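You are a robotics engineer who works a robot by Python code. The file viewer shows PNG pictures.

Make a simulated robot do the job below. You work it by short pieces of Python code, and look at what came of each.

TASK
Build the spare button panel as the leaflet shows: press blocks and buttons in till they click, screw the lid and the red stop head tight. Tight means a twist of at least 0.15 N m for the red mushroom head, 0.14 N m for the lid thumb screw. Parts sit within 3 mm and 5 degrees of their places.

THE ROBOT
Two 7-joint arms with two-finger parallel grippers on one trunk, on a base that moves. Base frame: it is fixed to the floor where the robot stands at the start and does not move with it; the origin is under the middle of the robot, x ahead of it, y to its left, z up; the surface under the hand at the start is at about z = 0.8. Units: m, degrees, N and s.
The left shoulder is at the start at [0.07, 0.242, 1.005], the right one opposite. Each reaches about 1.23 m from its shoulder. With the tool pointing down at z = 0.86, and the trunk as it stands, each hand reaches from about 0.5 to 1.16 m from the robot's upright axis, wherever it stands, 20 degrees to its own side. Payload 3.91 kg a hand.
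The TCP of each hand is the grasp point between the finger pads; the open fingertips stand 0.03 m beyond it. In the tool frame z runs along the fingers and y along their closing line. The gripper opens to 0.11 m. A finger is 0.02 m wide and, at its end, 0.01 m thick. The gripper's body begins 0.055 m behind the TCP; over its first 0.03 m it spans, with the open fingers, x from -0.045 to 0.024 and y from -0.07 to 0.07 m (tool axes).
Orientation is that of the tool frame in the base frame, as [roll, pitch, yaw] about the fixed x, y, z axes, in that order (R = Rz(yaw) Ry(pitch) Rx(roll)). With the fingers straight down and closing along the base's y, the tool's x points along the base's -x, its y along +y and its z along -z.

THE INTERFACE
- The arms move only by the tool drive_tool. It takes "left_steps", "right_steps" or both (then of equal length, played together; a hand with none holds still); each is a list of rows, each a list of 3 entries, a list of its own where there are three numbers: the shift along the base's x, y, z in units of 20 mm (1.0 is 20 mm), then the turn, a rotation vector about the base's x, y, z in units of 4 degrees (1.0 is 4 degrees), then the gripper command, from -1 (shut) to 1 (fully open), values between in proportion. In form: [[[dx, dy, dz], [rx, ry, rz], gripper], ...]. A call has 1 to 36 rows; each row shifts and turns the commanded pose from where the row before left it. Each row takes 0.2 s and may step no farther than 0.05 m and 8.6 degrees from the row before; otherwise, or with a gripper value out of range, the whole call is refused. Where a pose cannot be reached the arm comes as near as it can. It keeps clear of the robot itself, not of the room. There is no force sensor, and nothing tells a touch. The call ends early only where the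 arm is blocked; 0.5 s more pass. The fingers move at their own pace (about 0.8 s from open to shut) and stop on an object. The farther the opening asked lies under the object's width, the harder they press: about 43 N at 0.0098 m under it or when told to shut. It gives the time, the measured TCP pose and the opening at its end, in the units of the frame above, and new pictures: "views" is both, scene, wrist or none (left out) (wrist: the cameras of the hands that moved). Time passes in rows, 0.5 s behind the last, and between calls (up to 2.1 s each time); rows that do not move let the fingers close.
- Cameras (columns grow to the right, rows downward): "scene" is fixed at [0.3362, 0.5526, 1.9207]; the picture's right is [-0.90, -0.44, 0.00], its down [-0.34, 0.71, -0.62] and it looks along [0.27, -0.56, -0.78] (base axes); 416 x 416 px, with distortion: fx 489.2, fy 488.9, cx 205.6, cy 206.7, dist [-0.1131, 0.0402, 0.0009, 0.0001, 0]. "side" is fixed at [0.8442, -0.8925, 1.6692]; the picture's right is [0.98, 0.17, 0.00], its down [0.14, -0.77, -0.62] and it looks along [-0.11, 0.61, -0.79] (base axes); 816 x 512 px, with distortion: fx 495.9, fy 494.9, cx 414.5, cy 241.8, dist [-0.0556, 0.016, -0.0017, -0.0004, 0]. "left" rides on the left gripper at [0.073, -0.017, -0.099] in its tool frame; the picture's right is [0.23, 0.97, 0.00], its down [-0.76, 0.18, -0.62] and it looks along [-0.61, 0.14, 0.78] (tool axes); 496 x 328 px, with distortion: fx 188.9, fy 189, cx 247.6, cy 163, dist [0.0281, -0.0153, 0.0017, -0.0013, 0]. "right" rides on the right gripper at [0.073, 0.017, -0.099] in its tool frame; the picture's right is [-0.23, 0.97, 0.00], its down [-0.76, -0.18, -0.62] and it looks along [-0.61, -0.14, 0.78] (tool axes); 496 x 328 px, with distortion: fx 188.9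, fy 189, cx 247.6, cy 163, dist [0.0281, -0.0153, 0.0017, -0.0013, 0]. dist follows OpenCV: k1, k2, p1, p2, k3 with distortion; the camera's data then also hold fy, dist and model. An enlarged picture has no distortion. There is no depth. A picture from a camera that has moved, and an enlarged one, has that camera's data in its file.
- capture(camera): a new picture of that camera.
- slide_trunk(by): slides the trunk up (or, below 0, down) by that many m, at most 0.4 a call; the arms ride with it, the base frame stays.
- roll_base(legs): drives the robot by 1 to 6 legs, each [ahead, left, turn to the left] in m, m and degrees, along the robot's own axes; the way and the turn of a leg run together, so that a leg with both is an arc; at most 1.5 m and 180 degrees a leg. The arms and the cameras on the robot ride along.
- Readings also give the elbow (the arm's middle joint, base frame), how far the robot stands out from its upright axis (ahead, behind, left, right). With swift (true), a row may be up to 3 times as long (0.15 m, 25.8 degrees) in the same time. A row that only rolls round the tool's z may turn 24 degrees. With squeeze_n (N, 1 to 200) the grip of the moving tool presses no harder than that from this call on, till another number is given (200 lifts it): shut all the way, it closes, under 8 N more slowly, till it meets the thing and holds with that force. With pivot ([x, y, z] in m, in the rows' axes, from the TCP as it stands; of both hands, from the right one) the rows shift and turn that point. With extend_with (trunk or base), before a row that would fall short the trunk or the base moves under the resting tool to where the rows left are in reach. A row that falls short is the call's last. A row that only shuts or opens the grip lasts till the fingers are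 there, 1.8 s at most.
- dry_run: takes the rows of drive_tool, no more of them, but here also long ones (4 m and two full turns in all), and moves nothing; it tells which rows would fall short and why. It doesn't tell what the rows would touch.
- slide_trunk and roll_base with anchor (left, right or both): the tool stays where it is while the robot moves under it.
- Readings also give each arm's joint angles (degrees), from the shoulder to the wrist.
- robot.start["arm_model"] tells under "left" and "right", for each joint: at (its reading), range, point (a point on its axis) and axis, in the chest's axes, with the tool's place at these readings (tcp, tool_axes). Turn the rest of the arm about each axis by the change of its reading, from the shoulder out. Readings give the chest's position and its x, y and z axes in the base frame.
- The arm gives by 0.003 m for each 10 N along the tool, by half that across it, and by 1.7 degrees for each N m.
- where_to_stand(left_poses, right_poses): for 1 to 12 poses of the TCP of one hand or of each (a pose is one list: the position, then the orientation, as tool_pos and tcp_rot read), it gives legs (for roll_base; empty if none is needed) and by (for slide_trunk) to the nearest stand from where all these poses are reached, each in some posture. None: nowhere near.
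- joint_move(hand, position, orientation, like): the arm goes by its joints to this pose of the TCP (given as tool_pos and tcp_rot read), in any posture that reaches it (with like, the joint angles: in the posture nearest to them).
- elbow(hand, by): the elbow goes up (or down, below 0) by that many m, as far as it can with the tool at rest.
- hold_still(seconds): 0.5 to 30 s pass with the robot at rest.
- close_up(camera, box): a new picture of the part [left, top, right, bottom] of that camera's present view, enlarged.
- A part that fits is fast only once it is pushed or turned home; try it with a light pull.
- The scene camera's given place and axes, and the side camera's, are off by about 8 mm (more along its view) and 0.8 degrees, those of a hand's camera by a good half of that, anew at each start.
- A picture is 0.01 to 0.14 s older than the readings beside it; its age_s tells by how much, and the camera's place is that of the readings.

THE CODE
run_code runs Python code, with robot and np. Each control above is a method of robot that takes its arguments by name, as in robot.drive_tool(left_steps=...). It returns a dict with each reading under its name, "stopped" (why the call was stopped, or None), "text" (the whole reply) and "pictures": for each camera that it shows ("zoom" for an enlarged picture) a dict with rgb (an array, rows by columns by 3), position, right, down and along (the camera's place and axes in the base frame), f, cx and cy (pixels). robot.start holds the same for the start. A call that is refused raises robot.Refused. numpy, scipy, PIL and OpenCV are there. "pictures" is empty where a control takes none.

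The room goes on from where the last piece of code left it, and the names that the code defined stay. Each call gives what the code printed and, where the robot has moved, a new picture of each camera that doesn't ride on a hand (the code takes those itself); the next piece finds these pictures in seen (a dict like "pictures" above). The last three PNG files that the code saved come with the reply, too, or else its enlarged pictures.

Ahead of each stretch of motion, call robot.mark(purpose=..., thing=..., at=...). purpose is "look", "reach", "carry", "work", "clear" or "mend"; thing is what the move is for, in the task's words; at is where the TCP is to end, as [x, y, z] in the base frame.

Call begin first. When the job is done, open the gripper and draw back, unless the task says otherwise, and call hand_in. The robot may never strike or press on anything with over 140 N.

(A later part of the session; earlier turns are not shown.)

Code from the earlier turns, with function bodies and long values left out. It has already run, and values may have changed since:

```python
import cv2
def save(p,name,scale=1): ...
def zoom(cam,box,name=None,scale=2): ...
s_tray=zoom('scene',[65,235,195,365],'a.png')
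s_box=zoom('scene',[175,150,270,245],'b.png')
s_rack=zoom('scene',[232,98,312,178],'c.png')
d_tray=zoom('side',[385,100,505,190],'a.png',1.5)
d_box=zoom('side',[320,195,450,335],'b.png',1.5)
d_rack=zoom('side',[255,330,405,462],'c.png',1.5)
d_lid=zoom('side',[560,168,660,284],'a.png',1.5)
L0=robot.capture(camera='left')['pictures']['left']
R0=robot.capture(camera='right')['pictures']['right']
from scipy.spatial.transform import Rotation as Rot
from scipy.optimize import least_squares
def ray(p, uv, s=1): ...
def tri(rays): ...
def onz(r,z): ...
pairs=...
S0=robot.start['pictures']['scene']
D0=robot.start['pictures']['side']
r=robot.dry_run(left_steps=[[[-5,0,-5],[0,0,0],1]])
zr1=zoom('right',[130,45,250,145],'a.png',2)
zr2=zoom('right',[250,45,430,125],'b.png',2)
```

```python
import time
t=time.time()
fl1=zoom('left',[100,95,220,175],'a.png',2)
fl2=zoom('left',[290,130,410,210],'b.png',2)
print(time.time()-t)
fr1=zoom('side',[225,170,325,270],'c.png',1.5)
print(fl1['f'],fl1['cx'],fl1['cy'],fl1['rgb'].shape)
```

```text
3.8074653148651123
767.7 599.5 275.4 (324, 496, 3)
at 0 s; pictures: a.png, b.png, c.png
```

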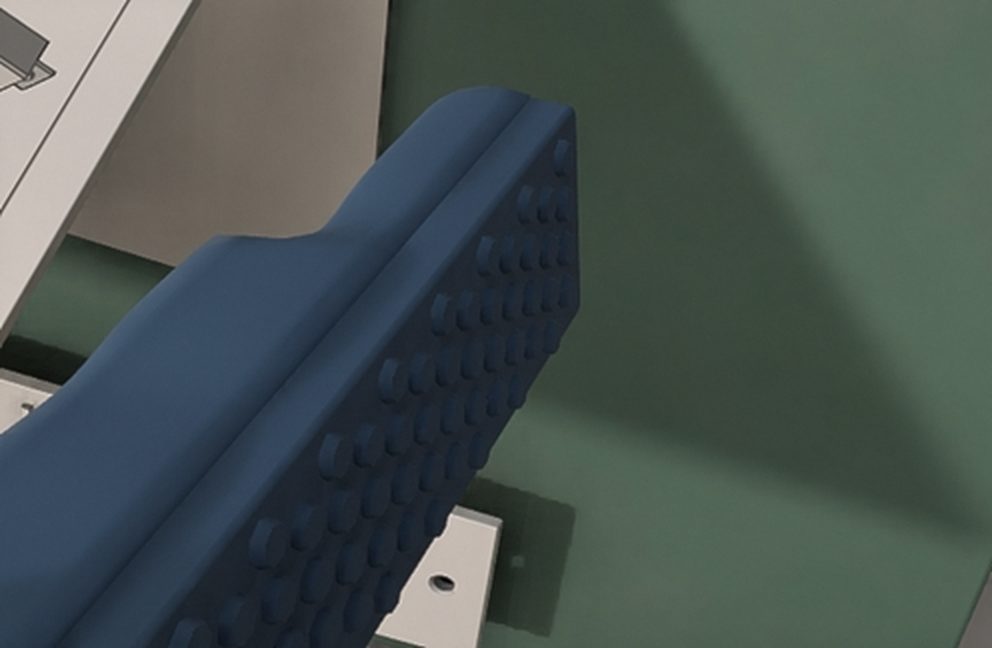

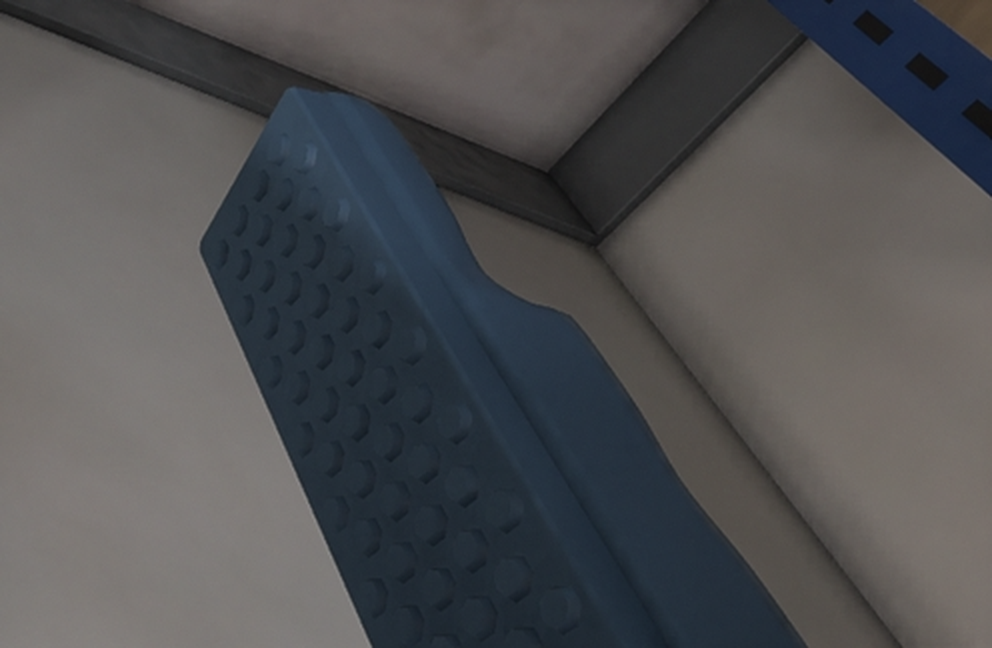

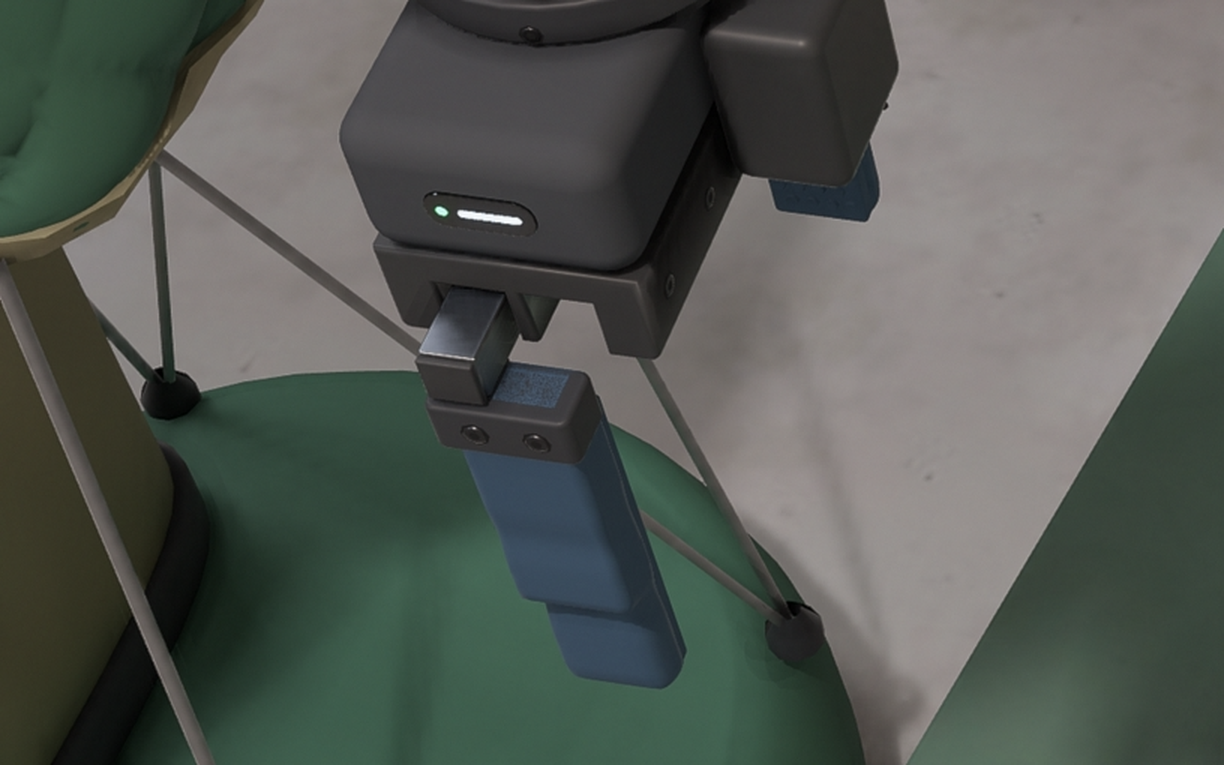

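```python
def Rrpy(a): return Rot.from_euler('xyz',a,degrees=True).as_matrix()
def camR(p): return np.array([p['right'],p['down'],p['along']],float).T
st=robot.start
for h,p in (('left',L0),('right',R0)):
    Rt=Rrpy(st[h+'_tcp_rot']); t=np.array(st[h+'_tool_pos'])
    print(h,Rt.T@(p['position']-t)); print((Rt.T@camR(p)).T)
Rt=Rrpy(st['left_tcp_rot']); t=np.array(st['left_tool_pos'])
for p,uv,y in [(fl1,(576,106),-.055),(fl1,(581,312),-.055),(fl2,(289,86),.055),(fl2,(198,248),.055)]:
    o,d=ray(p,uv,2); d=Rt.T@d; o=np.array([0.073,-0.017,-0.099])
    print(o+d*(y-o[1])/d[1], o+d*(0.03-o[2])/d[2])
print('finger back profile, x=+0.01 side')
for uv in [(530,93),(440,100),(328,230),(215,238),(65,385),(0,432)]:
    o,d=ray(fl1,uv,2); d=Rt.T@d; o=np.array([0.073,-0.017,-0.099])
    print(uv,o+d*(0.01-o[0])/d[0],o+d*(-0.0-o[0])/d[0])
```

```text
left [ 0.0748 -0.0167 -0.1001]
[[ 0.2273  0.9738  0.0023]
 [-0.7613  0.1791 -0.6232]
 [-0.6073  0.1399  0.782 ]]
right [ 0.0731  0.018  -0.0997]
[[-0.2279  0.9737  0.0028]
 [-0.7617 -0.1764 -0.6235]
 [-0.6066 -0.1441  0.7818]]
[ 0.0138 -0.055   0.0199] [ 0.0088 -0.0582  0.03  ]
[-0.0057 -0.055   0.0201] [-0.0122 -0.0582  0.03  ]
[0.0131 0.055  0.0217] [0.009 0.06  0.03 ]
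[-0.0061  0.055   0.0216] [-0.0116  0.06    0.03  ]
finger back profile, x=+0.01 side
(530, 93) [ 0.01   -0.0615  0.0281] [ 0.     -0.0685  0.0483]
(440, 100) [ 0.01   -0.0671  0.0235] [ 0.     -0.0751  0.0429]
(328, 230) [ 0.01   -0.0662  0.0005] [ 0.     -0.074   0.0163]
(215, 238) [ 0.01   -0.0719 -0.0033] [ 0.     -0.0806  0.0119]
(65, 385) [ 0.01   -0.0715 -0.0219] [ 0.     -0.0801 -0.0097]
(0, 432) [ 0.01   -0.0721 -0.0271] [ 0.     -0.0808 -0.0156]
at 0 s; pictures: none, as the robot has not moved
```

```python
zl1=zoom('left',[160,0,280,79],'a.png',2)
zs_lid=zoom('scene',[20,160,90,230],'b.png',2)
zs_rob=zoom('side',[60,100,340,380],'c.png',1.5)
```

```text
at 0 s; pictures: a.png, b.png, c.png
```

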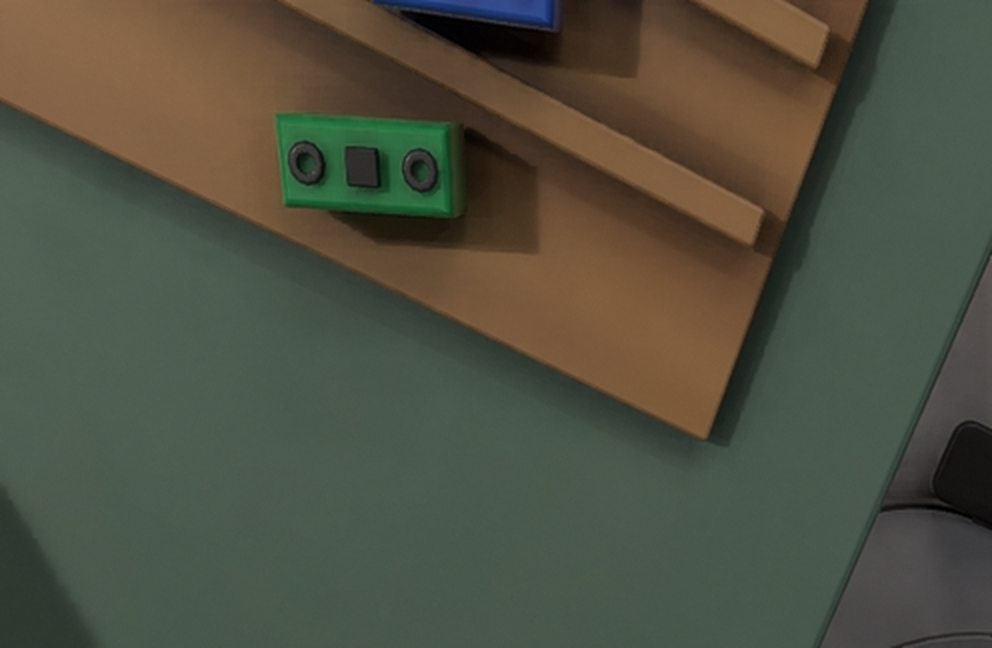

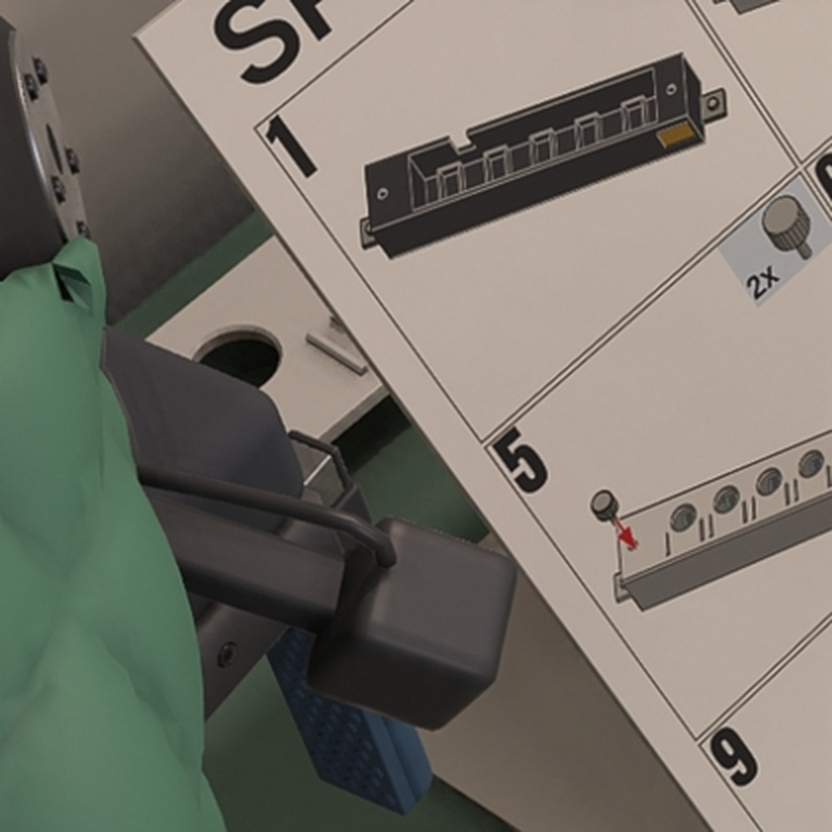

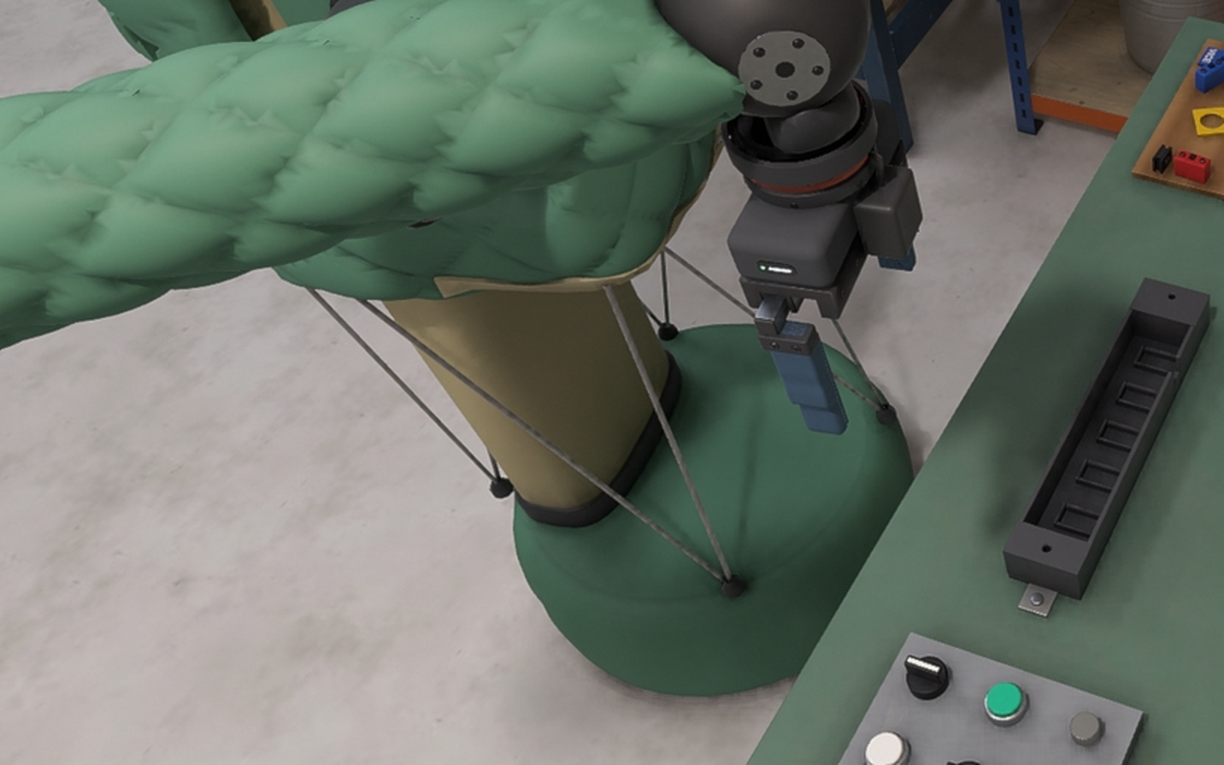

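```python
for p in (s_tray,s_box,s_rack,zs_lid,S0): p['cam']='scene'
for p in (d_tray,d_box,d_rack,d_lid,D0,fr1,zs_rob): p['cam']='side'
for p in (zr1,zr2,R0): p['cam']='right'
for p in (zl1,fl1,fl2,L0): p['cam']='left'
for p in (s_tray,s_box,s_rack,zs_lid,zr1,zr2,zl1,fl1,fl2,R0,L0): p['s']=2
for p in (d_tray,d_box,d_rack,d_lid,fr1,zs_rob): p['s']=1.5
S0['s']=1;D0['s']=1
CAL={c:np.zeros(6) for c in ('scene','side','left','right')}
def orth(R):
    U,_,Vt=np.linalg.svd(R); return U@Vt
def pose(p,cal=None):
    c=(cal or CAL)[p['cam']]
    if '_R' not in p: p['_R']=orth(camR(p))
    R=p['_R']
    return R@Rot.from_rotvec(c[3:]).as_matrix(), np.array(p['position'])+R@c[:3]
def proj(p,X,cal=None,s=None):
    R,o=pose(p,cal); s=s or p['s']
    q=(np.atleast_2d(X)-o)@R; x=q[:,0]/q[:,2]; y=q[:,1]/q[:,2]
    if 'dist' in p:
        k1,k2,p1,p2,k3=p['dist']; r2=x*x+y*y; f=1+k1*r2+k2*r2*r2+k3*r2**3
        x,y=x*f+2*p1*x*y+p2*(r2+2*x*x), y*f+p1*(r2+2*y*y)+2*p2*x*y
    uv=np.c_[p['f']*x+p['cx'],p.get('fy',p['f'])*y+p['cy']]
    uv=(uv+0.5)*s-0.5
    return uv[0] if np.ndim(X)==1 else uv
def cray(p,uv,cal=None):
    s=p['s'];u=(uv[0]+0.5)/s-0.5; v=(uv[1]+0.5)/s-0.5
    x=(u-p['cx'])/p['f']; y=(v-p['cy'])/p.get('fy',p['f'])
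    if 'dist' in p:
        x,y=cv2.undistortPoints(np.array([[[x,y]]],float),np.eye(3),np.array(p['dist'],float))[0,0]
    R,o=pose(p,cal); d=R@np.array([x,y,1.]); return o,d/np.linalg.norm(d)
OBS={}
def ob(name,p,uv): OBS.setdefault(name,[]).append((p,np.array(uv,float)))
for k,v in pairs.items():
    for p,uv,s in v: ob(k,p,uv)
for k,a,b in [('red_a',(661,251),(378,486)),('red_b',(699,281),(314,465)),('g1_a',(357,351),(708,317)),('g1_b',(401,321),(673,354)),
  ('g2_a',(197,276),(954,347)),('g2_b',(176,320),(948,302)),('b1_a',(495,566),(430,172)),('b1_b',(546,543),(382,201)),('b2_a',(246,335),(851,305)),('b2_b',(222,380),(850,261))]:
    ob(k,s_tray,a);ob(k,d_tray,b)
for k,uv in dict(rack2=(180,113),rack3=(766,75),rack4=(814,598),green=(702,389),white=(481,211),stud=(277,229),scr1=(724,554),scr2=(561,561)).items(): ob(k,zr1,uv)
for k,uv in dict(holeR=(147,374),holeL=(879,335),cLfar=(879,415),cLnear=(959,244),cRfar=(112,452),cRnear=(115,291)).items(): ob(k,zr2,uv)
for k,uv in dict(tray4=(707,439),g2=(362,167),g2_a=(305,162),g2_b=(420,171)).items(): ob(k,zl1,uv)
ob('lidH1',fl1,(441,582));ob('lidH1',d_lid,(646,97))
ob('lidC1',fl1,(502,520));ob('lidC1',d_lid,(569,56))
ob('lidBig1',zs_lid,(236,359));ob('lidBig1',d_lid,(649,192))
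ob('leafTL',zs_lid,(135,38));ob('leafTL',D0,(595,99))
PRI={'scene':(0.008,0.014),'side':(0.008,0.014),'left':(0.003,0.006),'right':(0.003,0.006)}
def BA(extra=None,verbose=True):
    names=[k for k in OBS if len(OBS[k])>1]; cams=list(CAL)
    x0=np.concatenate([CAL[c] for c in cams]+[tri([cray(p,uv) for p,uv in OBS[k]])[0] for k in names])
    def un(x): return {c:x[6*i:6*i+6] for i,c in enumerate(cams)},dict(zip(names,x[24:].reshape(-1,3)))
    def f(x):
        cal,P=un(x); r=[]
        for k in names:
            for p,uv in OBS[k]: r.append((proj(p,P[k],cal)-uv)/1.2)
        for c in cams: r.append(cal[c][:3]/PRI[c][0]); r.append(cal[c][3:]/PRI[c][1])
        if extra: r.append(extra(cal,P))
        return np.concatenate(r)
    s=least_squares(f,x0,loss='soft_l1',f_scale=2,x_scale=0.001); cal,P=un(s.x)
    CAL.update(cal)
    if verbose:
        for c in cams: print(c,cal[c][:3]*1000,np.degrees(cal[c][3:]))
        for k in names: print(k,P[k],[round(float(np.linalg.norm(proj(p,P[k])-uv)),1) for p,uv in OBS[k]])
    return P
def lev(cal,P):
    r=[]
    for g in (['holeL','holeR','cLfar','cLnear','cRfar','cRnear'],['tray1','tray2','tray3','tray4'],['rack1','rack2','rack3','rack4'],['red','g1','g2','b1','b2']):
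        z=np.array([P[k][2] for k in g]); r.append((z-z.mean())/0.0002)
    return np.concatenate(r)
P=BA(lev)
```

```text
scene [11.4803  0.2119 -0.2809] [-0.1363 -0.0004 -0.0837]
side [-1.0782 -0.5284 -6.3315] [ 0.1599 -0.1979  0.0919]
left [-1.1639 -0.4294  1.8426] [ 0.0233 -0.1316  0.1811]
right [ 2.0644  0.4416 -0.8513] [-0.1027 -0.3054 -0.5411]
holeL [ 0.691  -0.1586  0.847 ] [0.8, 0.9, 0.2]
holeR [ 0.6464 -0.4189  0.8469] [1.1, 0.8, 0.4]
cLfar [ 0.7223 -0.1505  0.8469] [1.5, 0.6, 1.8]
cLnear [ 0.6639 -0.1408  0.8469] [0.5, 0.9, 0.2]
cRfar [ 0.6734 -0.4361  0.847 ] [1.7, 2.3, 0.6]
cRnear [ 0.6148 -0.4263  0.8468] [1.5, 1.8, 0.3]
tray1 [ 0.8412 -0.0185  0.8153] [3.2, 1.6]
tray2 [0.6173 0.022  0.8154] [0.5, 0.4]
tray3 [0.6548 0.2356 0.8154] [1.4, 1.7]
tray4 [0.8789 0.1964 0.8153] [1.2, 1.3, 0.3]
red [0.6759 0.0252 0.8406] [0.8, 0.6]
g1 [0.7682 0.1055 0.8406] [1.0, 0.7]
g2 [0.8465 0.1244 0.8406] [0.7, 0.4, 0.2]
b1 [0.6708 0.1615 0.8407] [0.6, 0.7]
b2 [0.8143 0.1387 0.8406] [0.3, 0.3]
rack1 [ 0.709  -0.6989  0.8287] [1.5, 0.7]
rack2 [ 0.5333 -0.6681  0.8286] [2.3, 0.4, 1.3]
rack3 [ 0.5632 -0.4925  0.8286] [0.8, 0.7, 0.2]
rack4 [ 0.7391 -0.5233  0.8287] [0.6, 1.4, 0.9]
green [ 0.6456 -0.5368  0.8433] [0.3, 0.8, 0.7]
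white [ 0.577  -0.5854  0.8441] [0.4, 0.5, 0.4]
stud [ 0.567  -0.6452  0.8505] [0.4, 0.8, 1.0]
scr1 [ 0.705  -0.5477  0.8462] [1.2, 1.0, 1.6]
scr2 [ 0.6949 -0.6062  0.8462] [1.0, 0.2, 1.3]
red_a [0.6859 0.0223 0.8396] [0.1, 0.1]
red_b [0.6656 0.0279 0.8398] [0.3, 0.2]
g1_a [0.7725 0.1148 0.8396] [0.0, 0.0]
g1_b [0.7641 0.0958 0.8397] [0.5, 0.3]
g2_a [0.8482 0.1139 0.8395] [1.4, 0.6, 0.2]
g2_b [0.8447 0.1346 0.8395] [0.6, 1.1, 0.3]
b1_a [0.6771 0.1697 0.8398] [0.4, 0.3]
b1_b [0.6645 0.1531 0.8396] [0.4, 0.3]
b2_a [0.8154 0.128  0.8397] [1.4, 1.0]
b2_b [0.813  0.1489 0.8397] [1.2, 0.9]
lidH1 [1.1714 0.0244 0.8321] [1.2, 1.3]
lidC1 [1.1448 0.0433 0.8299] [1.1, 1.2]
lidBig1 [ 1.1486 -0.0526  0.8562] [2.5, 30.6]
leafTL [1.057  0.0063 1.0692] [0.0, 0.1]
at 0 s; pictures: none, as the robot has not moved
```

```python
OBS.pop('lidBig1'); P=BA(lev,False)
for c in CAL: print(c,CAL[c][:3]*1000,np.degrees(CAL[c][3:]))
def frameH():
    global HC,U,V,PSI
    HC=(P['holeL']+P['holeR'])/2; U=P['holeL']-P['holeR'];U[2]=0;U/=np.linalg.norm(U); V=np.array([U[1],-U[0],0]); PSI=np.degrees(np.arctan2(V[1],V[0]))
frameH(); print(HC,PSI)
def toH(X): d=np.asarray(X)-HC; return np.array([d@V,d@U,d[2]])*1000   # (v,u,z) mm
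def fromH(v,u,z): return HC+(v*V+u*U+np.array([0,0,z]))/1000
for k in ['holeL','holeR','cLfar','cLnear','cRfar','cRnear','lidH1','lidC1','leafTL']: print(k,toH(P[k]))
def T(*a): 
    X,e=tri([cray(p,uv) for p,uv in a]); return X,e
def TH(*a):
    X,e=T(*a); return toH(X),e
print('bottom cRnear',TH((d_box,(392,647)),(s_box,(733,211))))
print('bottom cLnear', TH((s_box,(251,764)),(zr2,(884,222))))
print('inner L near',toH(onz(cray(d_box,(646,99)),HC[2])),'far',toH(onz(cray(d_box,(767,131)),HC[2])))
print('inner R near',toH(onz(cray(d_box,(422,534)),HC[2])),'far',toH(onz(cray(d_box,(555,574)),HC[2])))
print('notch',[toH(onz(cray(s_box,uv),HC[2])) for uv in [(237,457),(245,461),(267,423),(275,427)]])
# red block
print('red corners', T((d_tray,(386,558)),(s_tray,(644,283))))
for uv in [(303,453),(405,475),(389,503),(288,481)]: print(onz(cray(d_tray,uv),0.8375))
h1=zoom('right',[265,68,345,120],'a.png',2);h1.update(cam='right',s=2)
h2=zoom('right',[325,62,405,114],'b.png',2);h2.update(cam='right',s=2)
h3=zoom('scene',[192,175,250,233],'c.png',2);h3.update(cam='scene',s=2)
```

```text
scene [ 3.2786 -4.3198  0.4918] [-0.3686  0.3616 -0.2946]
side [-6.044  -3.6551 -8.2298] [-0.0824  0.0532 -0.1062]
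left [-0.1203 -1.1033  1.3182] [-0.0766 -0.1363  0.0305]
right [1.3751 0.6771 0.2108] [ 0.1043 -0.3484 -0.5448]
[ 0.6683 -0.2894  0.8451] -9.743626381091904
holeL [  0.     132.2237   0.008 ]
holeR [   0.     -132.2237   -0.008 ]
cLfar [ 29.5219 145.6272  -0.0342]
cLnear [-29.7283 145.1922  -0.0021]
cRfar [  29.5158 -144.5394    0.0682]
cRnear [ -29.9142 -144.9165   -0.1306]
lidH1 [443.8103 395.1525 -13.1214]
lidC1 [414.2557 409.2832 -15.4585]
leafTL [331.5742 358.5796 223.3232]
bottom cRnear (array([ -29.3981, -144.5458,  -38.2214]), [0.1, 0.1])
bottom cLnear (array([-29.1016, 145.0203, -38.2295]), [0.0, 0.0])
inner L near [-26.1779 107.0638   0.    ] far [ 26.5954 107.6194  -0.    ]
inner R near [ -25.7633 -116.7768    0.    ] far [  26.218  -116.0272    0.    ]
notch [array([29.3459, 71.6552,  0.    ]), array([26.2904, 71.4786,  0.    ]), array([29.7099, 54.4859,  0.    ]), array([26.6347, 54.3206,  0.    ])]
red corners (array([0.6912, 0.0236, 0.8088]), [3.2, 3.2])
[0.6612 0.0321 0.8375]
[0.6928 0.0279 0.8375]
[0.6901 0.0151 0.8375]
[0.6591 0.0193 0.8375]
at 0 s; pictures: a.png, b.png, c.png
```

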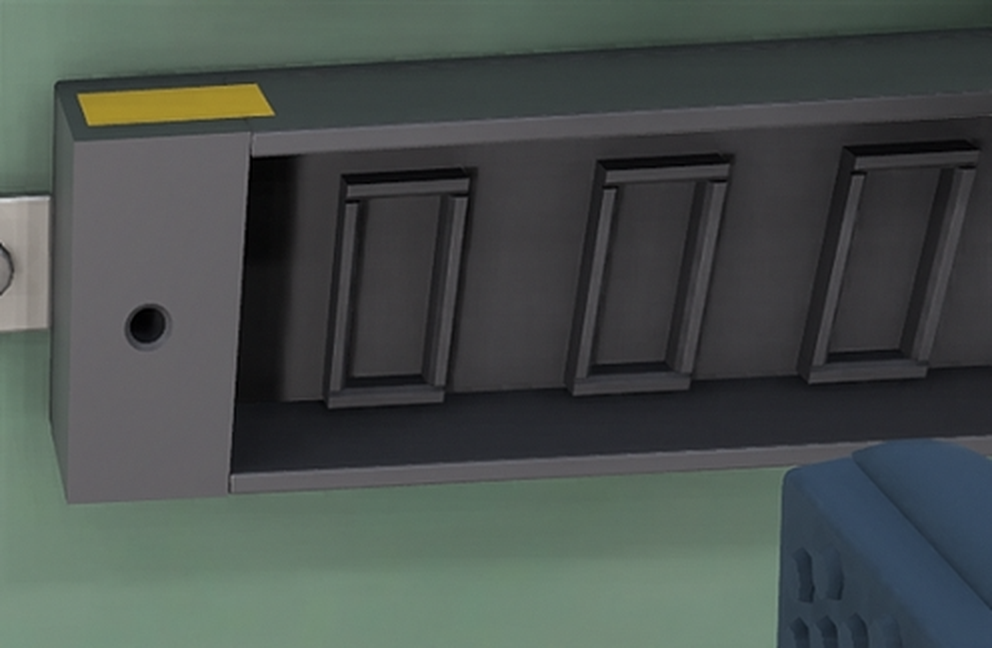

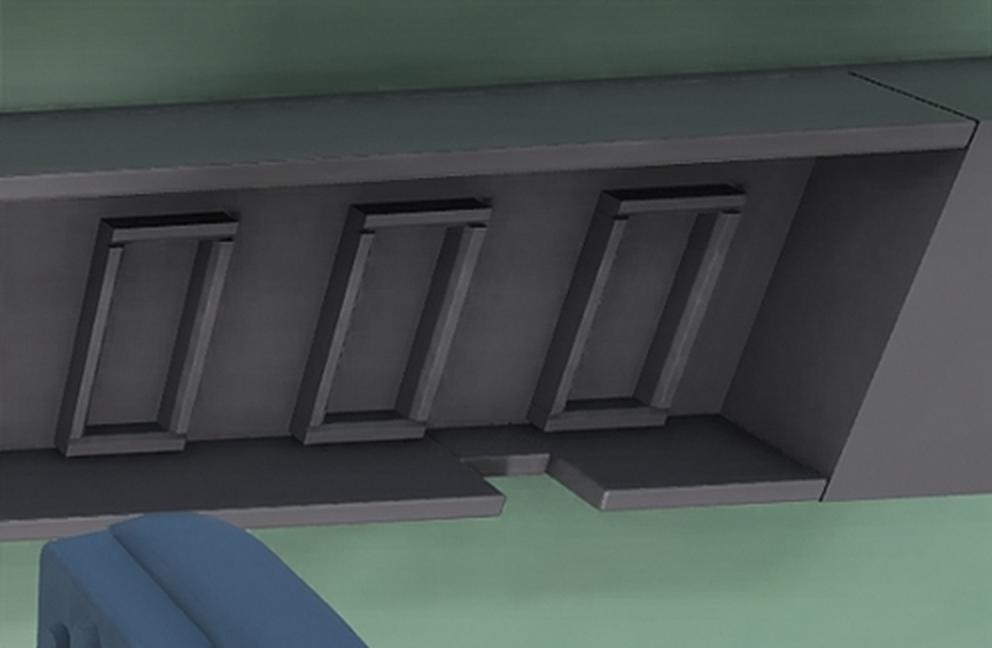

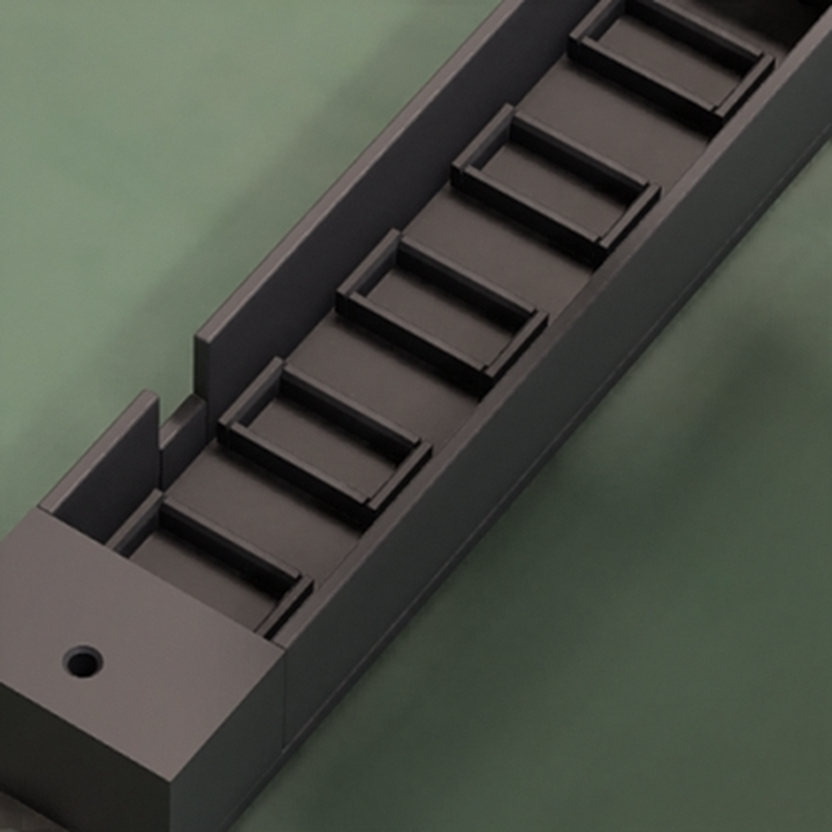

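```python
pk={'p2 far-':((h3,(279,357)),(h2,(306,444))),'p2 far+':((h3,(217,420)),(h2,(425,437))),'p2 near+':((h3,(370,510)),(h2,(491,209))),'p2 near-':((h3,(432,446)),(h2,(367,213))),
'p3 far-':((h3,(397,228)),(h2,(67,457))),'p3 far+':((h3,(335,291)),(h2,(184,450))),'p3 near+':((h3,(486,377)),(h2,(239,223))),'p3 near-':((h3,(548,313)),(h2,(113,229))),
'p4 far-':((h3,(510,103)),(h1,(573,396))),'p4 far+':((h3,(450,164)),(h1,(690,389))),'p4 near+':((h3,(600,247)),(h1,(729,164))),'p4 near-':((h3,(661,187)),(h1,(607,170))),
'p5 far+':((h3,(568,37)),(h1,(443,402))),'p5 near+':((h3,(717,114)),(h1,(470,178))),'p5 near-':((h3,(775,57)),(h1,(346,184))),
'p1 far-':((h3,(157,488)),(h2,(548,431))),'p1 near-':((h3,(314,581)),(h2,(622,200))),
'floor p2 far-':((h3,(282,394)),(h2,(326,414))),'floor p3 far-':((h3,(399,265)),(h2,(89,427))),
'notch bot in -':((h3,(204,401)),(h2,(460,459))),'notch top in +':((h3,(158,396)),(h2,(606,491))),'notch top in -':((h3,(208,343)),(h2,(505,496))),'notch top out +':((h3,(147,390)),(h2,(601,511))),'notch top out -':((h3,(195,334)),(h2,(501,515)))}
for k,v in pk.items(): print(k,*TH(*v))
for k,uv in [('p1 near+',(746,196)),('p1 far+',(667,424))]: print(k,toH(onz(cray(h2,uv),HC[2]-0.028)))
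print('p5 far-',toH(onz(cray(h1,(328,408)),HC[2]-0.028)))
for k in ['red','g1','g2','b1','b2']:
    d=P[k+'_a']-P[k+'_b']; print(k,P[k],np.degrees(np.arctan2(d[1],d[0])),np.linalg.norm(d))
print(P['tray1'],P['rack1'])
t1=zoom('side',[392,146,430,172],'a.png',1.5);t1.update(cam='side',s=1.5)
t2=zoom('scene',[158,265,192,299],'b.png',2);t2.update(cam='scene',s=2)
```

```text
p2 far- [ 24.9683  31.8481 -26.1138] [0.7, 0.7]
p2 far+ [ 25.2369  52.5554 -26.0647] [0.2, 0.2]
p2 near+ [-12.434   52.5543 -27.2582] [0.0, 0.0]
p2 near- [-13.1224  31.9675 -27.1826] [0.2, 0.2]
p3 far- [ 24.8951 -10.0293 -25.8696] [0.8, 0.8]
p3 far+ [ 25.4496  10.8163 -26.5216] [0.3, 0.3]
p3 near+ [-12.3493  11.0307 -27.0892] [0.1, 0.1]
p3 near- [-12.9504 -10.0636 -26.835 ] [0.2, 0.2]
p4 far- [ 25.0039 -51.8654 -25.9871] [0.7, 0.7]
p4 far+ [ 25.4437 -30.9351 -26.3868] [0.3, 0.3]
p4 near+ [-12.3111 -30.9838 -27.1051] [0.3, 0.3]
p4 near- [-13.1237 -51.6714 -26.8094] [0.3, 0.3]
p5 far+ [ 25.4573 -74.7801 -26.8015] [0.4, 0.4]
p5 near+ [-12.5591 -74.7212 -26.2929] [0.3, 0.3]
p5 near- [-13.0455 -95.647  -26.9019] [0.2, 0.2]
p1 far- [ 25.0434  73.7072 -25.91  ] [0.4, 0.4]
p1 near- [-13.1725  73.6579 -27.0948] [0.4, 0.4]
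floor p2 far- [ 21.256   36.2127 -30.7691] [0.9, 0.9]
floor p3 far- [ 21.2166  -5.4186 -30.514 ] [0.9, 0.9]
notch bot in - [ 26.4784  55.3703 -18.0115] [0.2, 0.2]
notch top in + [26.3724 71.3205 -0.1016] [0.2, 0.2]
notch top in - [26.2573 54.6442 -0.0711] [0.2, 0.2]
notch top out + [29.3236 71.4315  0.1361] [0.5, 0.5]
notch top out - [29.3543 54.6949  0.5293] [0.2, 0.2]
p1 near+ [-12.053   94.7005 -28.    ]
p1 far+ [ 26.133  95.631 -28.   ]
p5 far- [ 26.3986 -95.0786 -28.    ]
red [0.6758 0.0247 0.8386] -15.214967323393404 0.02104212345922332
g1 [0.7682 0.1054 0.8385] 66.03954849276722 0.020867681208028857
g2 [0.8464 0.1244 0.8386] -80.43472642868642 0.02111854520858024
b1 [0.6708 0.161  0.8386] 52.85812510835525 0.020875133790124532
b2 [0.8143 0.1387 0.8386] -83.31362746941517 0.02102443451568419
[ 0.8413 -0.0181  0.813 ] [ 0.7083 -0.7001  0.8265]
at 0 s; pictures: a.png, b.png
```

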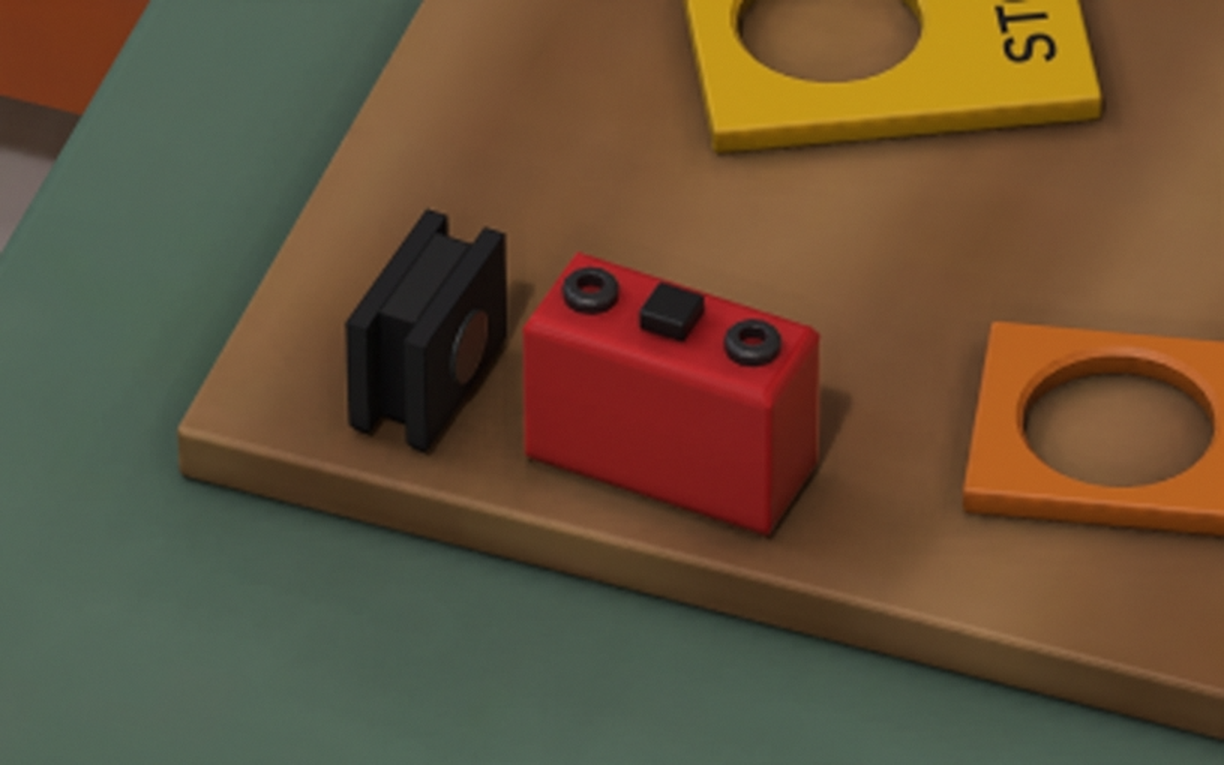

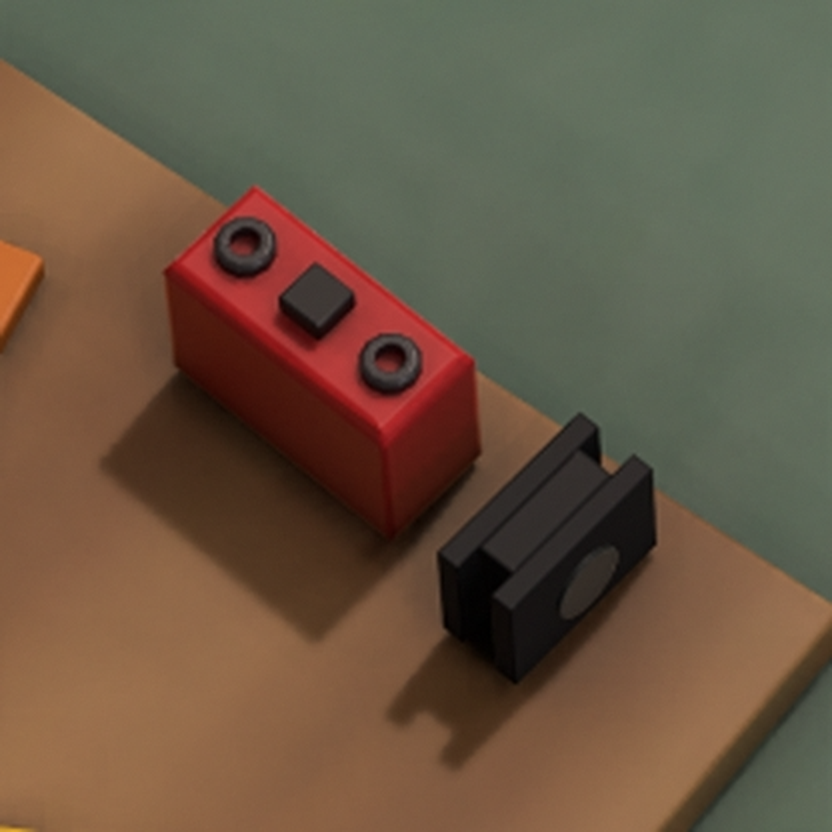

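```python
z1=zoom('scene',[112,100,132,136],'a.png',2)
z2=zoom('side',[535,170,580,225],'b.png',1.5)
# grommet corners (top): flange A (-x side), flange B (+x side)
for k,a,b in [('A out +y',(511,610),(428,210)),('A in +y',(493,592),(447,214)),('A out -y',(653,470),(346,323)),('A in -y',(636,454),(364,329)),
              ('B out +y',(438,551),(505,233)),('B in +y',(455,566),(487,228)),('B out -y',(581,412),(424,343)),('B in -y',(597,427),(406,338)),
              ('core -y A',(610,477),(381,315)),('core -y B',(583,453),(415,324)),('core +y B',(480,551),(472,246)),
              ('bottom A out -y',(657,545),(349,430))]:
    print(k,*T((t2,a),(t1,b)))
print('bottom B out -y',onz(cray(t1,(427,450)),0.813), 'A out +y',onz(cray(t2,(516,684)),0.813))
for k,a,b in [('red top +x-y',(254,187),(773,398)),('red top +x+y',(164,269),(820,334)),('red top -x+y',(383,439),(579,254)),('red top -x-y',(474,359),(525,327)),('red bot -x-y',(481,455),(527,458))]:
    print(k,*T((t2,a),(t1,b)))
```

```text
A out +y [0.6429 0.0445 0.8307] [0.2, 0.2]
A in +y [0.6454 0.0437 0.8312] [0.2, 0.2]
A out -y [0.6372 0.0236 0.8307] [0.2, 0.2]
A in -y [0.6395 0.0228 0.8309] [0.1, 0.1]
B out +y [0.6527 0.0419 0.831 ] [0.2, 0.2]
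B in +y [0.6504 0.0426 0.8308] [0.2, 0.2]
B out -y [0.6469 0.0211 0.8313] [0.2, 0.2]
B in -y [0.6446 0.0219 0.8311] [0.2, 0.2]
core -y A [0.6409 0.0261 0.8303] [0.2, 0.2]
core -y B [0.6449 0.025  0.8305] [0.4, 0.4]
core +y B [0.6491 0.0397 0.8303] [0.2, 0.2]
bottom A out -y [0.6372 0.0234 0.8141] [0.1, 0.1]
bottom B out -y [0.6468 0.0229 0.813 ] A out +y [0.6432 0.0438 0.813 ]
red top +x-y [0.6892 0.0145 0.8354] [0.4, 0.4]
red top +x+y [0.6929 0.027  0.8348] [0.1, 0.1]
red top -x+y [0.6628 0.0349 0.8354] [0.3, 0.3]
red top -x-y [0.6588 0.0222 0.8348] [0.2, 0.2]
red bot -x-y [0.6588 0.0221 0.8143] [0.2, 0.2]
at 0 s; pictures: a.png, b.png
```

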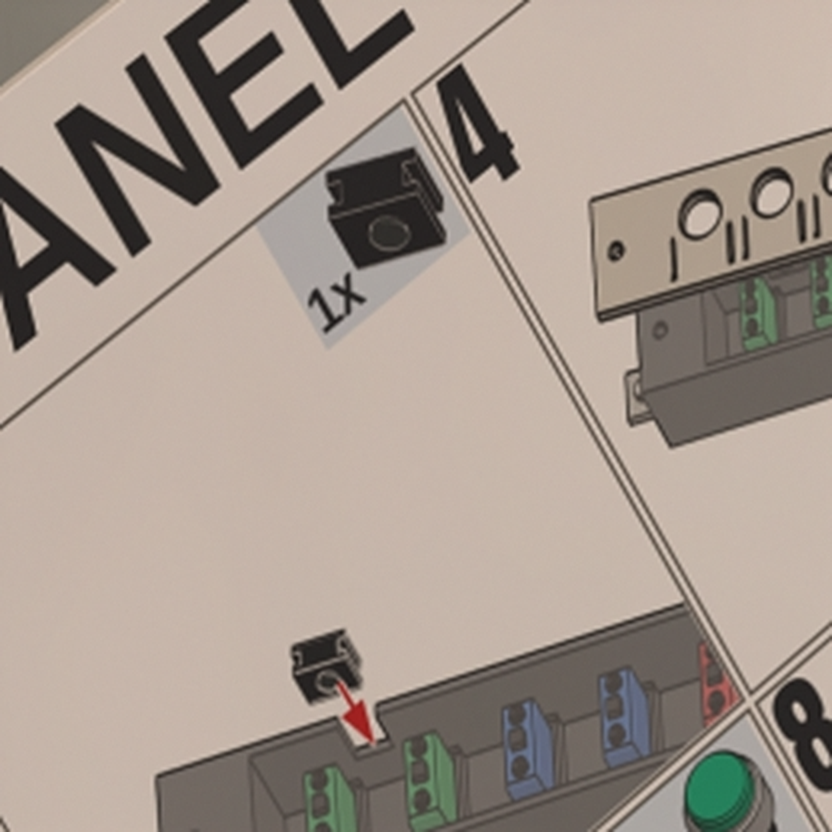

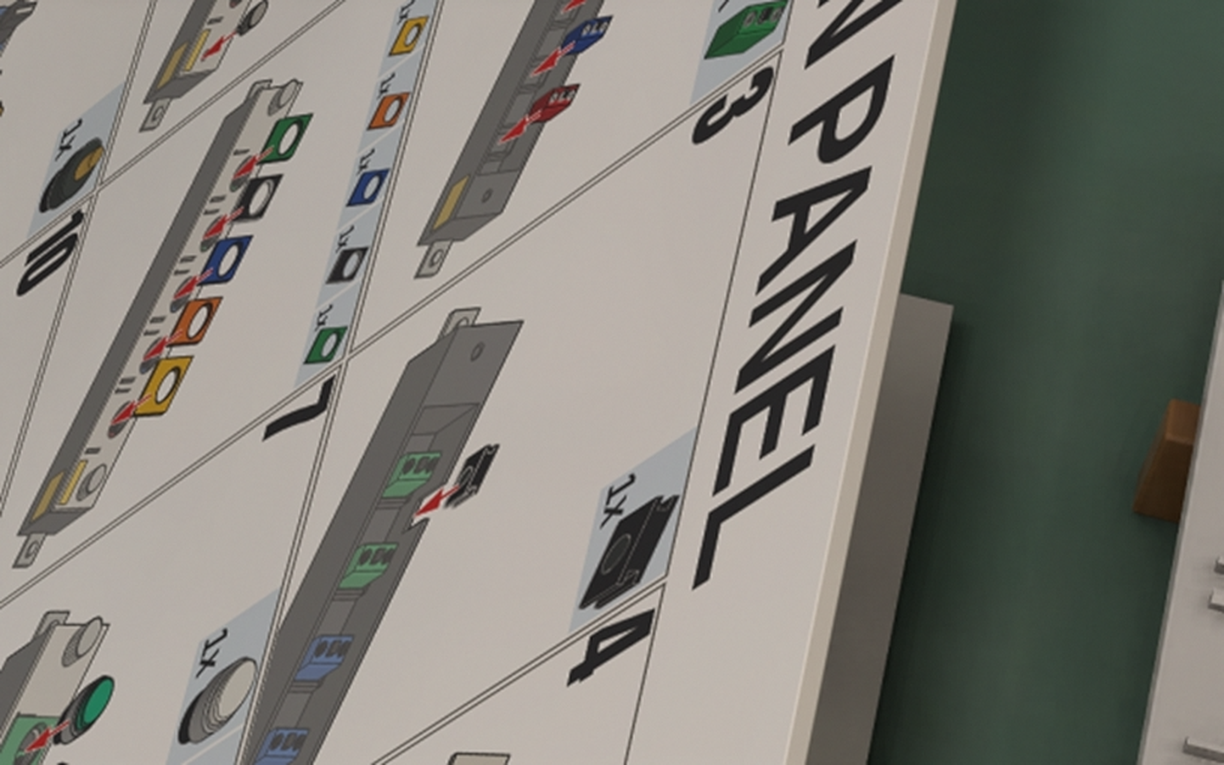

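```python
R00=np.diag([-1.,1,-1])
def Rz(a): return Rot.from_euler('z',a,degrees=True).as_matrix()
def Rd(psi): return Rz(psi)@R00
MNT={}
for h,sg in (('left',1),('right',-1)):
    Rm=orth(np.array([[sg*.2276,.97375,0],[-.7615,sg*.1778,-.6233],[-.607,sg*.142,.7819]]).T)
    MNT[h]=(Rm,np.array([.07303,-sg*.01707,-.099]))
def toolOf(p):
    Rm,tm=MNT[p['cam']]; R=orth(camR(p))@Rm.T
    return np.array(p['position'])-R@tm,R
def yawOf(R): return np.degrees(np.arctan2(-R[0,1],R[1,1]))
CMD={h:[np.array(st[h+'_tool_pos']),Rd(0),1.0,0.0] for h in ('left','right')}  # pos,R,grip,psi
def g2c(w): return float(np.clip(w/0.055-1,-1,1))
LOG=[];LAST={}
def rows_from(h,poses):
    p,R=CMD[h][0].copy(),CMD[h][1].copy(); rows=[]
    for q,Q,g in poses:
        rows.append([list(map(float,(q-p)/0.02)),list(map(float,Rot.from_matrix(Q@R.T).as_rotvec(degrees=True)/4)),float(g)]); p,R=q,Q
    return rows
def plan(h,wps,psi=None,grip=None,v=0.04,w=8.0,blend=0.03,gspan=(0,0.8),rspan=(0,0.9),n=None,Rend=None):
    """smooth path through waypoints; yaw and grip change on the way"""
    p0,R0_,g0,psi0=CMD[h]; pts=[p0]+[np.array(a,float) for a in wps]
    # rounded corners
    dense=[pts[0]]
    for i in range(1,len(pts)-1):
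        a,b,c=pts[i-1:i+2]; la=np.linalg.norm(b-a); lc=np.linalg.norm(c-b)
        bl=blend[i-1] if np.ndim(blend) else blend
        s=b+(a-b)/max(la,1e-9)*min(bl,la/2 if i>1 else la*.8); e=b+(c-b)/max(lc,1e-9)*min(bl,lc/2 if i<len(pts)-2 else lc*.8)
        for t in np.linspace(0,1,12): dense.append((1-t)**2*s+2*t*(1-t)*b+t*t*e)
    dense.append(pts[-1]); dense=np.array(dense)
    sl=np.r_[0,np.cumsum(np.linalg.norm(np.diff(dense,axis=0),axis=1))]+np.arange(len(dense))*1e-10; Ltot=sl[-1]
    psi1=psi0 if psi is None else psi; g1=g0 if grip is None else g2c(grip)
    tilt0=Rot.from_matrix(Rd(psi0).T@R0_).as_rotvec(); tilt1=tilt0 if Rend is None else Rot.from_matrix(Rd(psi1).T@Rend).as_rotvec()
    def prof(t,a=0.25):
        t=np.clip(t,0,1); k=1/(1-a)
        return np.where(t<a,k*t*t/(2*a),np.where(t>1-a,1-k*(1-t)**2/(2*a),k*(t-a/2)))
    N=n or max(2,int(np.ceil(max(Ltot/v/0.75,(abs(psi1-psi0)+np.degrees(np.linalg.norm(tilt1-tilt0)))/w/0.75/(rspan[1]-rspan[0])))))
    out=[]
    for i in range(1,N+1):
        t=i/N; s=prof(t)*Ltot
        q=np.array([np.interp(s,sl,dense[:,j]) for j in range(3)])
        fr=float(prof((t-rspan[0])/(rspan[1]-rspan[0]))); fg=float(np.clip((t-gspan[0])/(gspan[1]-gspan[0]),0,1))
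        out.append((q,Rd(psi0+(psi1-psi0)*fr)@Rot.from_rotvec(tilt0+(tilt1-tilt0)*fr).as_matrix(),g0+(g1-g0)*fg))
    return out,psi1
def report(h,r):
    pos=np.array(r[h+'_tool_pos']);R=Rrpy(r[h+'_tcp_rot'])
    print(f"{h} t={r['time_s']} pos={pos} d(mm)={((pos-CMD[h][0])*1000).round(1)} drot={Rot.from_matrix(R@CMD[h][1].T).as_rotvec(degrees=True).round(2)} gap={r[h+'_finger_gap']} stop={r['stopped']}")
def run(h,pl,show=True,**kw):
    poses,psi1=pl; r=None
    for i in range(0,len(poses),36):
        ch=poses[i:i+36]
        r=robot.drive_tool(**{h+'_steps':rows_from(h,ch)},**kw)
        CMD[h]=[ch[-1][0].copy(),ch[-1][1].copy(),ch[-1][2],psi1]
        LAST.update(r); LOG.append((h,CMD[h][0].copy(),CMD[h][1].copy(),{k:v for k,v in r.items() if k!='pictures'}))
        if r['stopped']: print('STOPPED',r['text']); raise RuntimeError('stopped')
    if show: report(h,r)
    return r
def go(h,wps,psi=None,grip=None,sq=None,**kw):
    return run(h,plan(h,wps,psi,grip,**kw),**({'squeeze_n':sq} if sq else {}))
def grip(h,w,sq=None,n=1):
    p,R,g,psi=CMD[h]
    return run(h,([(p,R,g2c(w))]*n,psi),**({'squeeze_n':sq} if sq else {}))
def cap(cam,name=None,s=2):
    p=robot.capture(camera=cam)['pictures'][cam]; p.update(cam=cam,s=s)
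    if name: save(p,name,s)
    return p
FULL={'scene':S0,'side':D0}
def look(cam,X,mag=6,name=None,s=None,full=None):
    f=full or FULL.get(cam) or cap(cam)
    uv=proj(f,np.array(X,float),s=1); H_,W_=f['rgb'].shape[:2]; hw,hh=W_/mag/2,H_/mag/2
    u=np.clip(uv[0],hw,W_-hw);v_=np.clip(uv[1],hh,H_-hh)
    p=robot.close_up(camera=cam,box=[int(round(a)) for a in (u-hw,v_-hh,u+hw,v_+hh)])['pictures']['zoom']
    p.update(cam=cam,s=s or (1.5 if cam=='side' else 2))
    if name: save(p,name,p['s'])
    return p
def campose(h,p=None):
    p=p or cap(h); t,R=toolOf(p)
    print(f"  cam-derived {t} d(mm)={((t-CMD[h][0])*1000).round(2)} drot={Rot.from_matrix(R@CMD[h][1].T).as_rotvec(degrees=True).round(2)}")
    return t,R
campose('left',L0);campose('right',R0)
hov=np.array([P['g1'][0],P['g1'][1],0.93])
pl=plan('left',[hov+[0.01,0.01,0.04],hov],66.0,0.034)
print(len(pl[0]),robot.dry_run(left_steps=rows_from('left',pl[0]))['text'])
robot.mark(purpose='reach',thing='green contact block',at=[float(hov[0]),float(hov[1]),0.854])
r=run('left',pl); print(r['text'])
A1=cap('left','a.png');campose('left',A1)
```

```text
cam-derived [0.8933 0.2045 1.1028] d(mm)=[-1.73  0.09  1.12] drot=[-0.03 -0.02 -0.02]
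  cam-derived [ 0.5773 -0.4631  1.1413] d(mm)=[-0.12  0.69  0.75] drot=[ 0.05  0.02 -0.02]
13 every row is in reach
left t=3.1 pos=[0.7675 0.1059 0.931 ] d(mm)=[-0.7  0.5  1. ] drot=[ 0.13  0.05 -0.1 ] gap=0.034 stop=None
time_s: 3.1
left_tool_pos: [0.7675, 0.1059, 0.931]
left_tcp_rot: [179.9, 0.1, -114.1]
left_finger_gap: 0.034
left_joint angles: [100.2, 37.5, -90.3, 102.2, 98.8, -93.9, 130.9]
left_elbow: [0.5158, 0.5409, 1.0856]
right_tool_pos: [0.5775, -0.4637, 1.1407]
right_tcp_rot: [179.8, -0.1, -180.0]
right_finger_gap: 0.11
right_joint angles: [-5.4, 120.4, 24.9, 113.1, -55.3, 92.9, -147.7]
right_elbow: [0.1329, -0.7015, 1.2868]
left joints allow a turn about the tool's z of: [300.0, -40.0]
trunk travel left (down, up): [-0.45, 0.49]
robot x, y, heading: [-0.0008, -0.0007, 0.1]
stands out: [0.828, 0.27, 0.62, 0.803]
chest position: [0.008, -0.0024, 1.005]
chest axes: [[1.0, 0.0, -0.008], [0.0, 1.0, 0.002], [0.008, -0.002, 1.0]]
  cam-derived [0.766  0.1058 0.93  ] d(mm)=[-2.19  0.42  0.02] drot=[ 0.17 -0.02 -0.1 ]
at 3 s; pictures: scene, side, a.png
```

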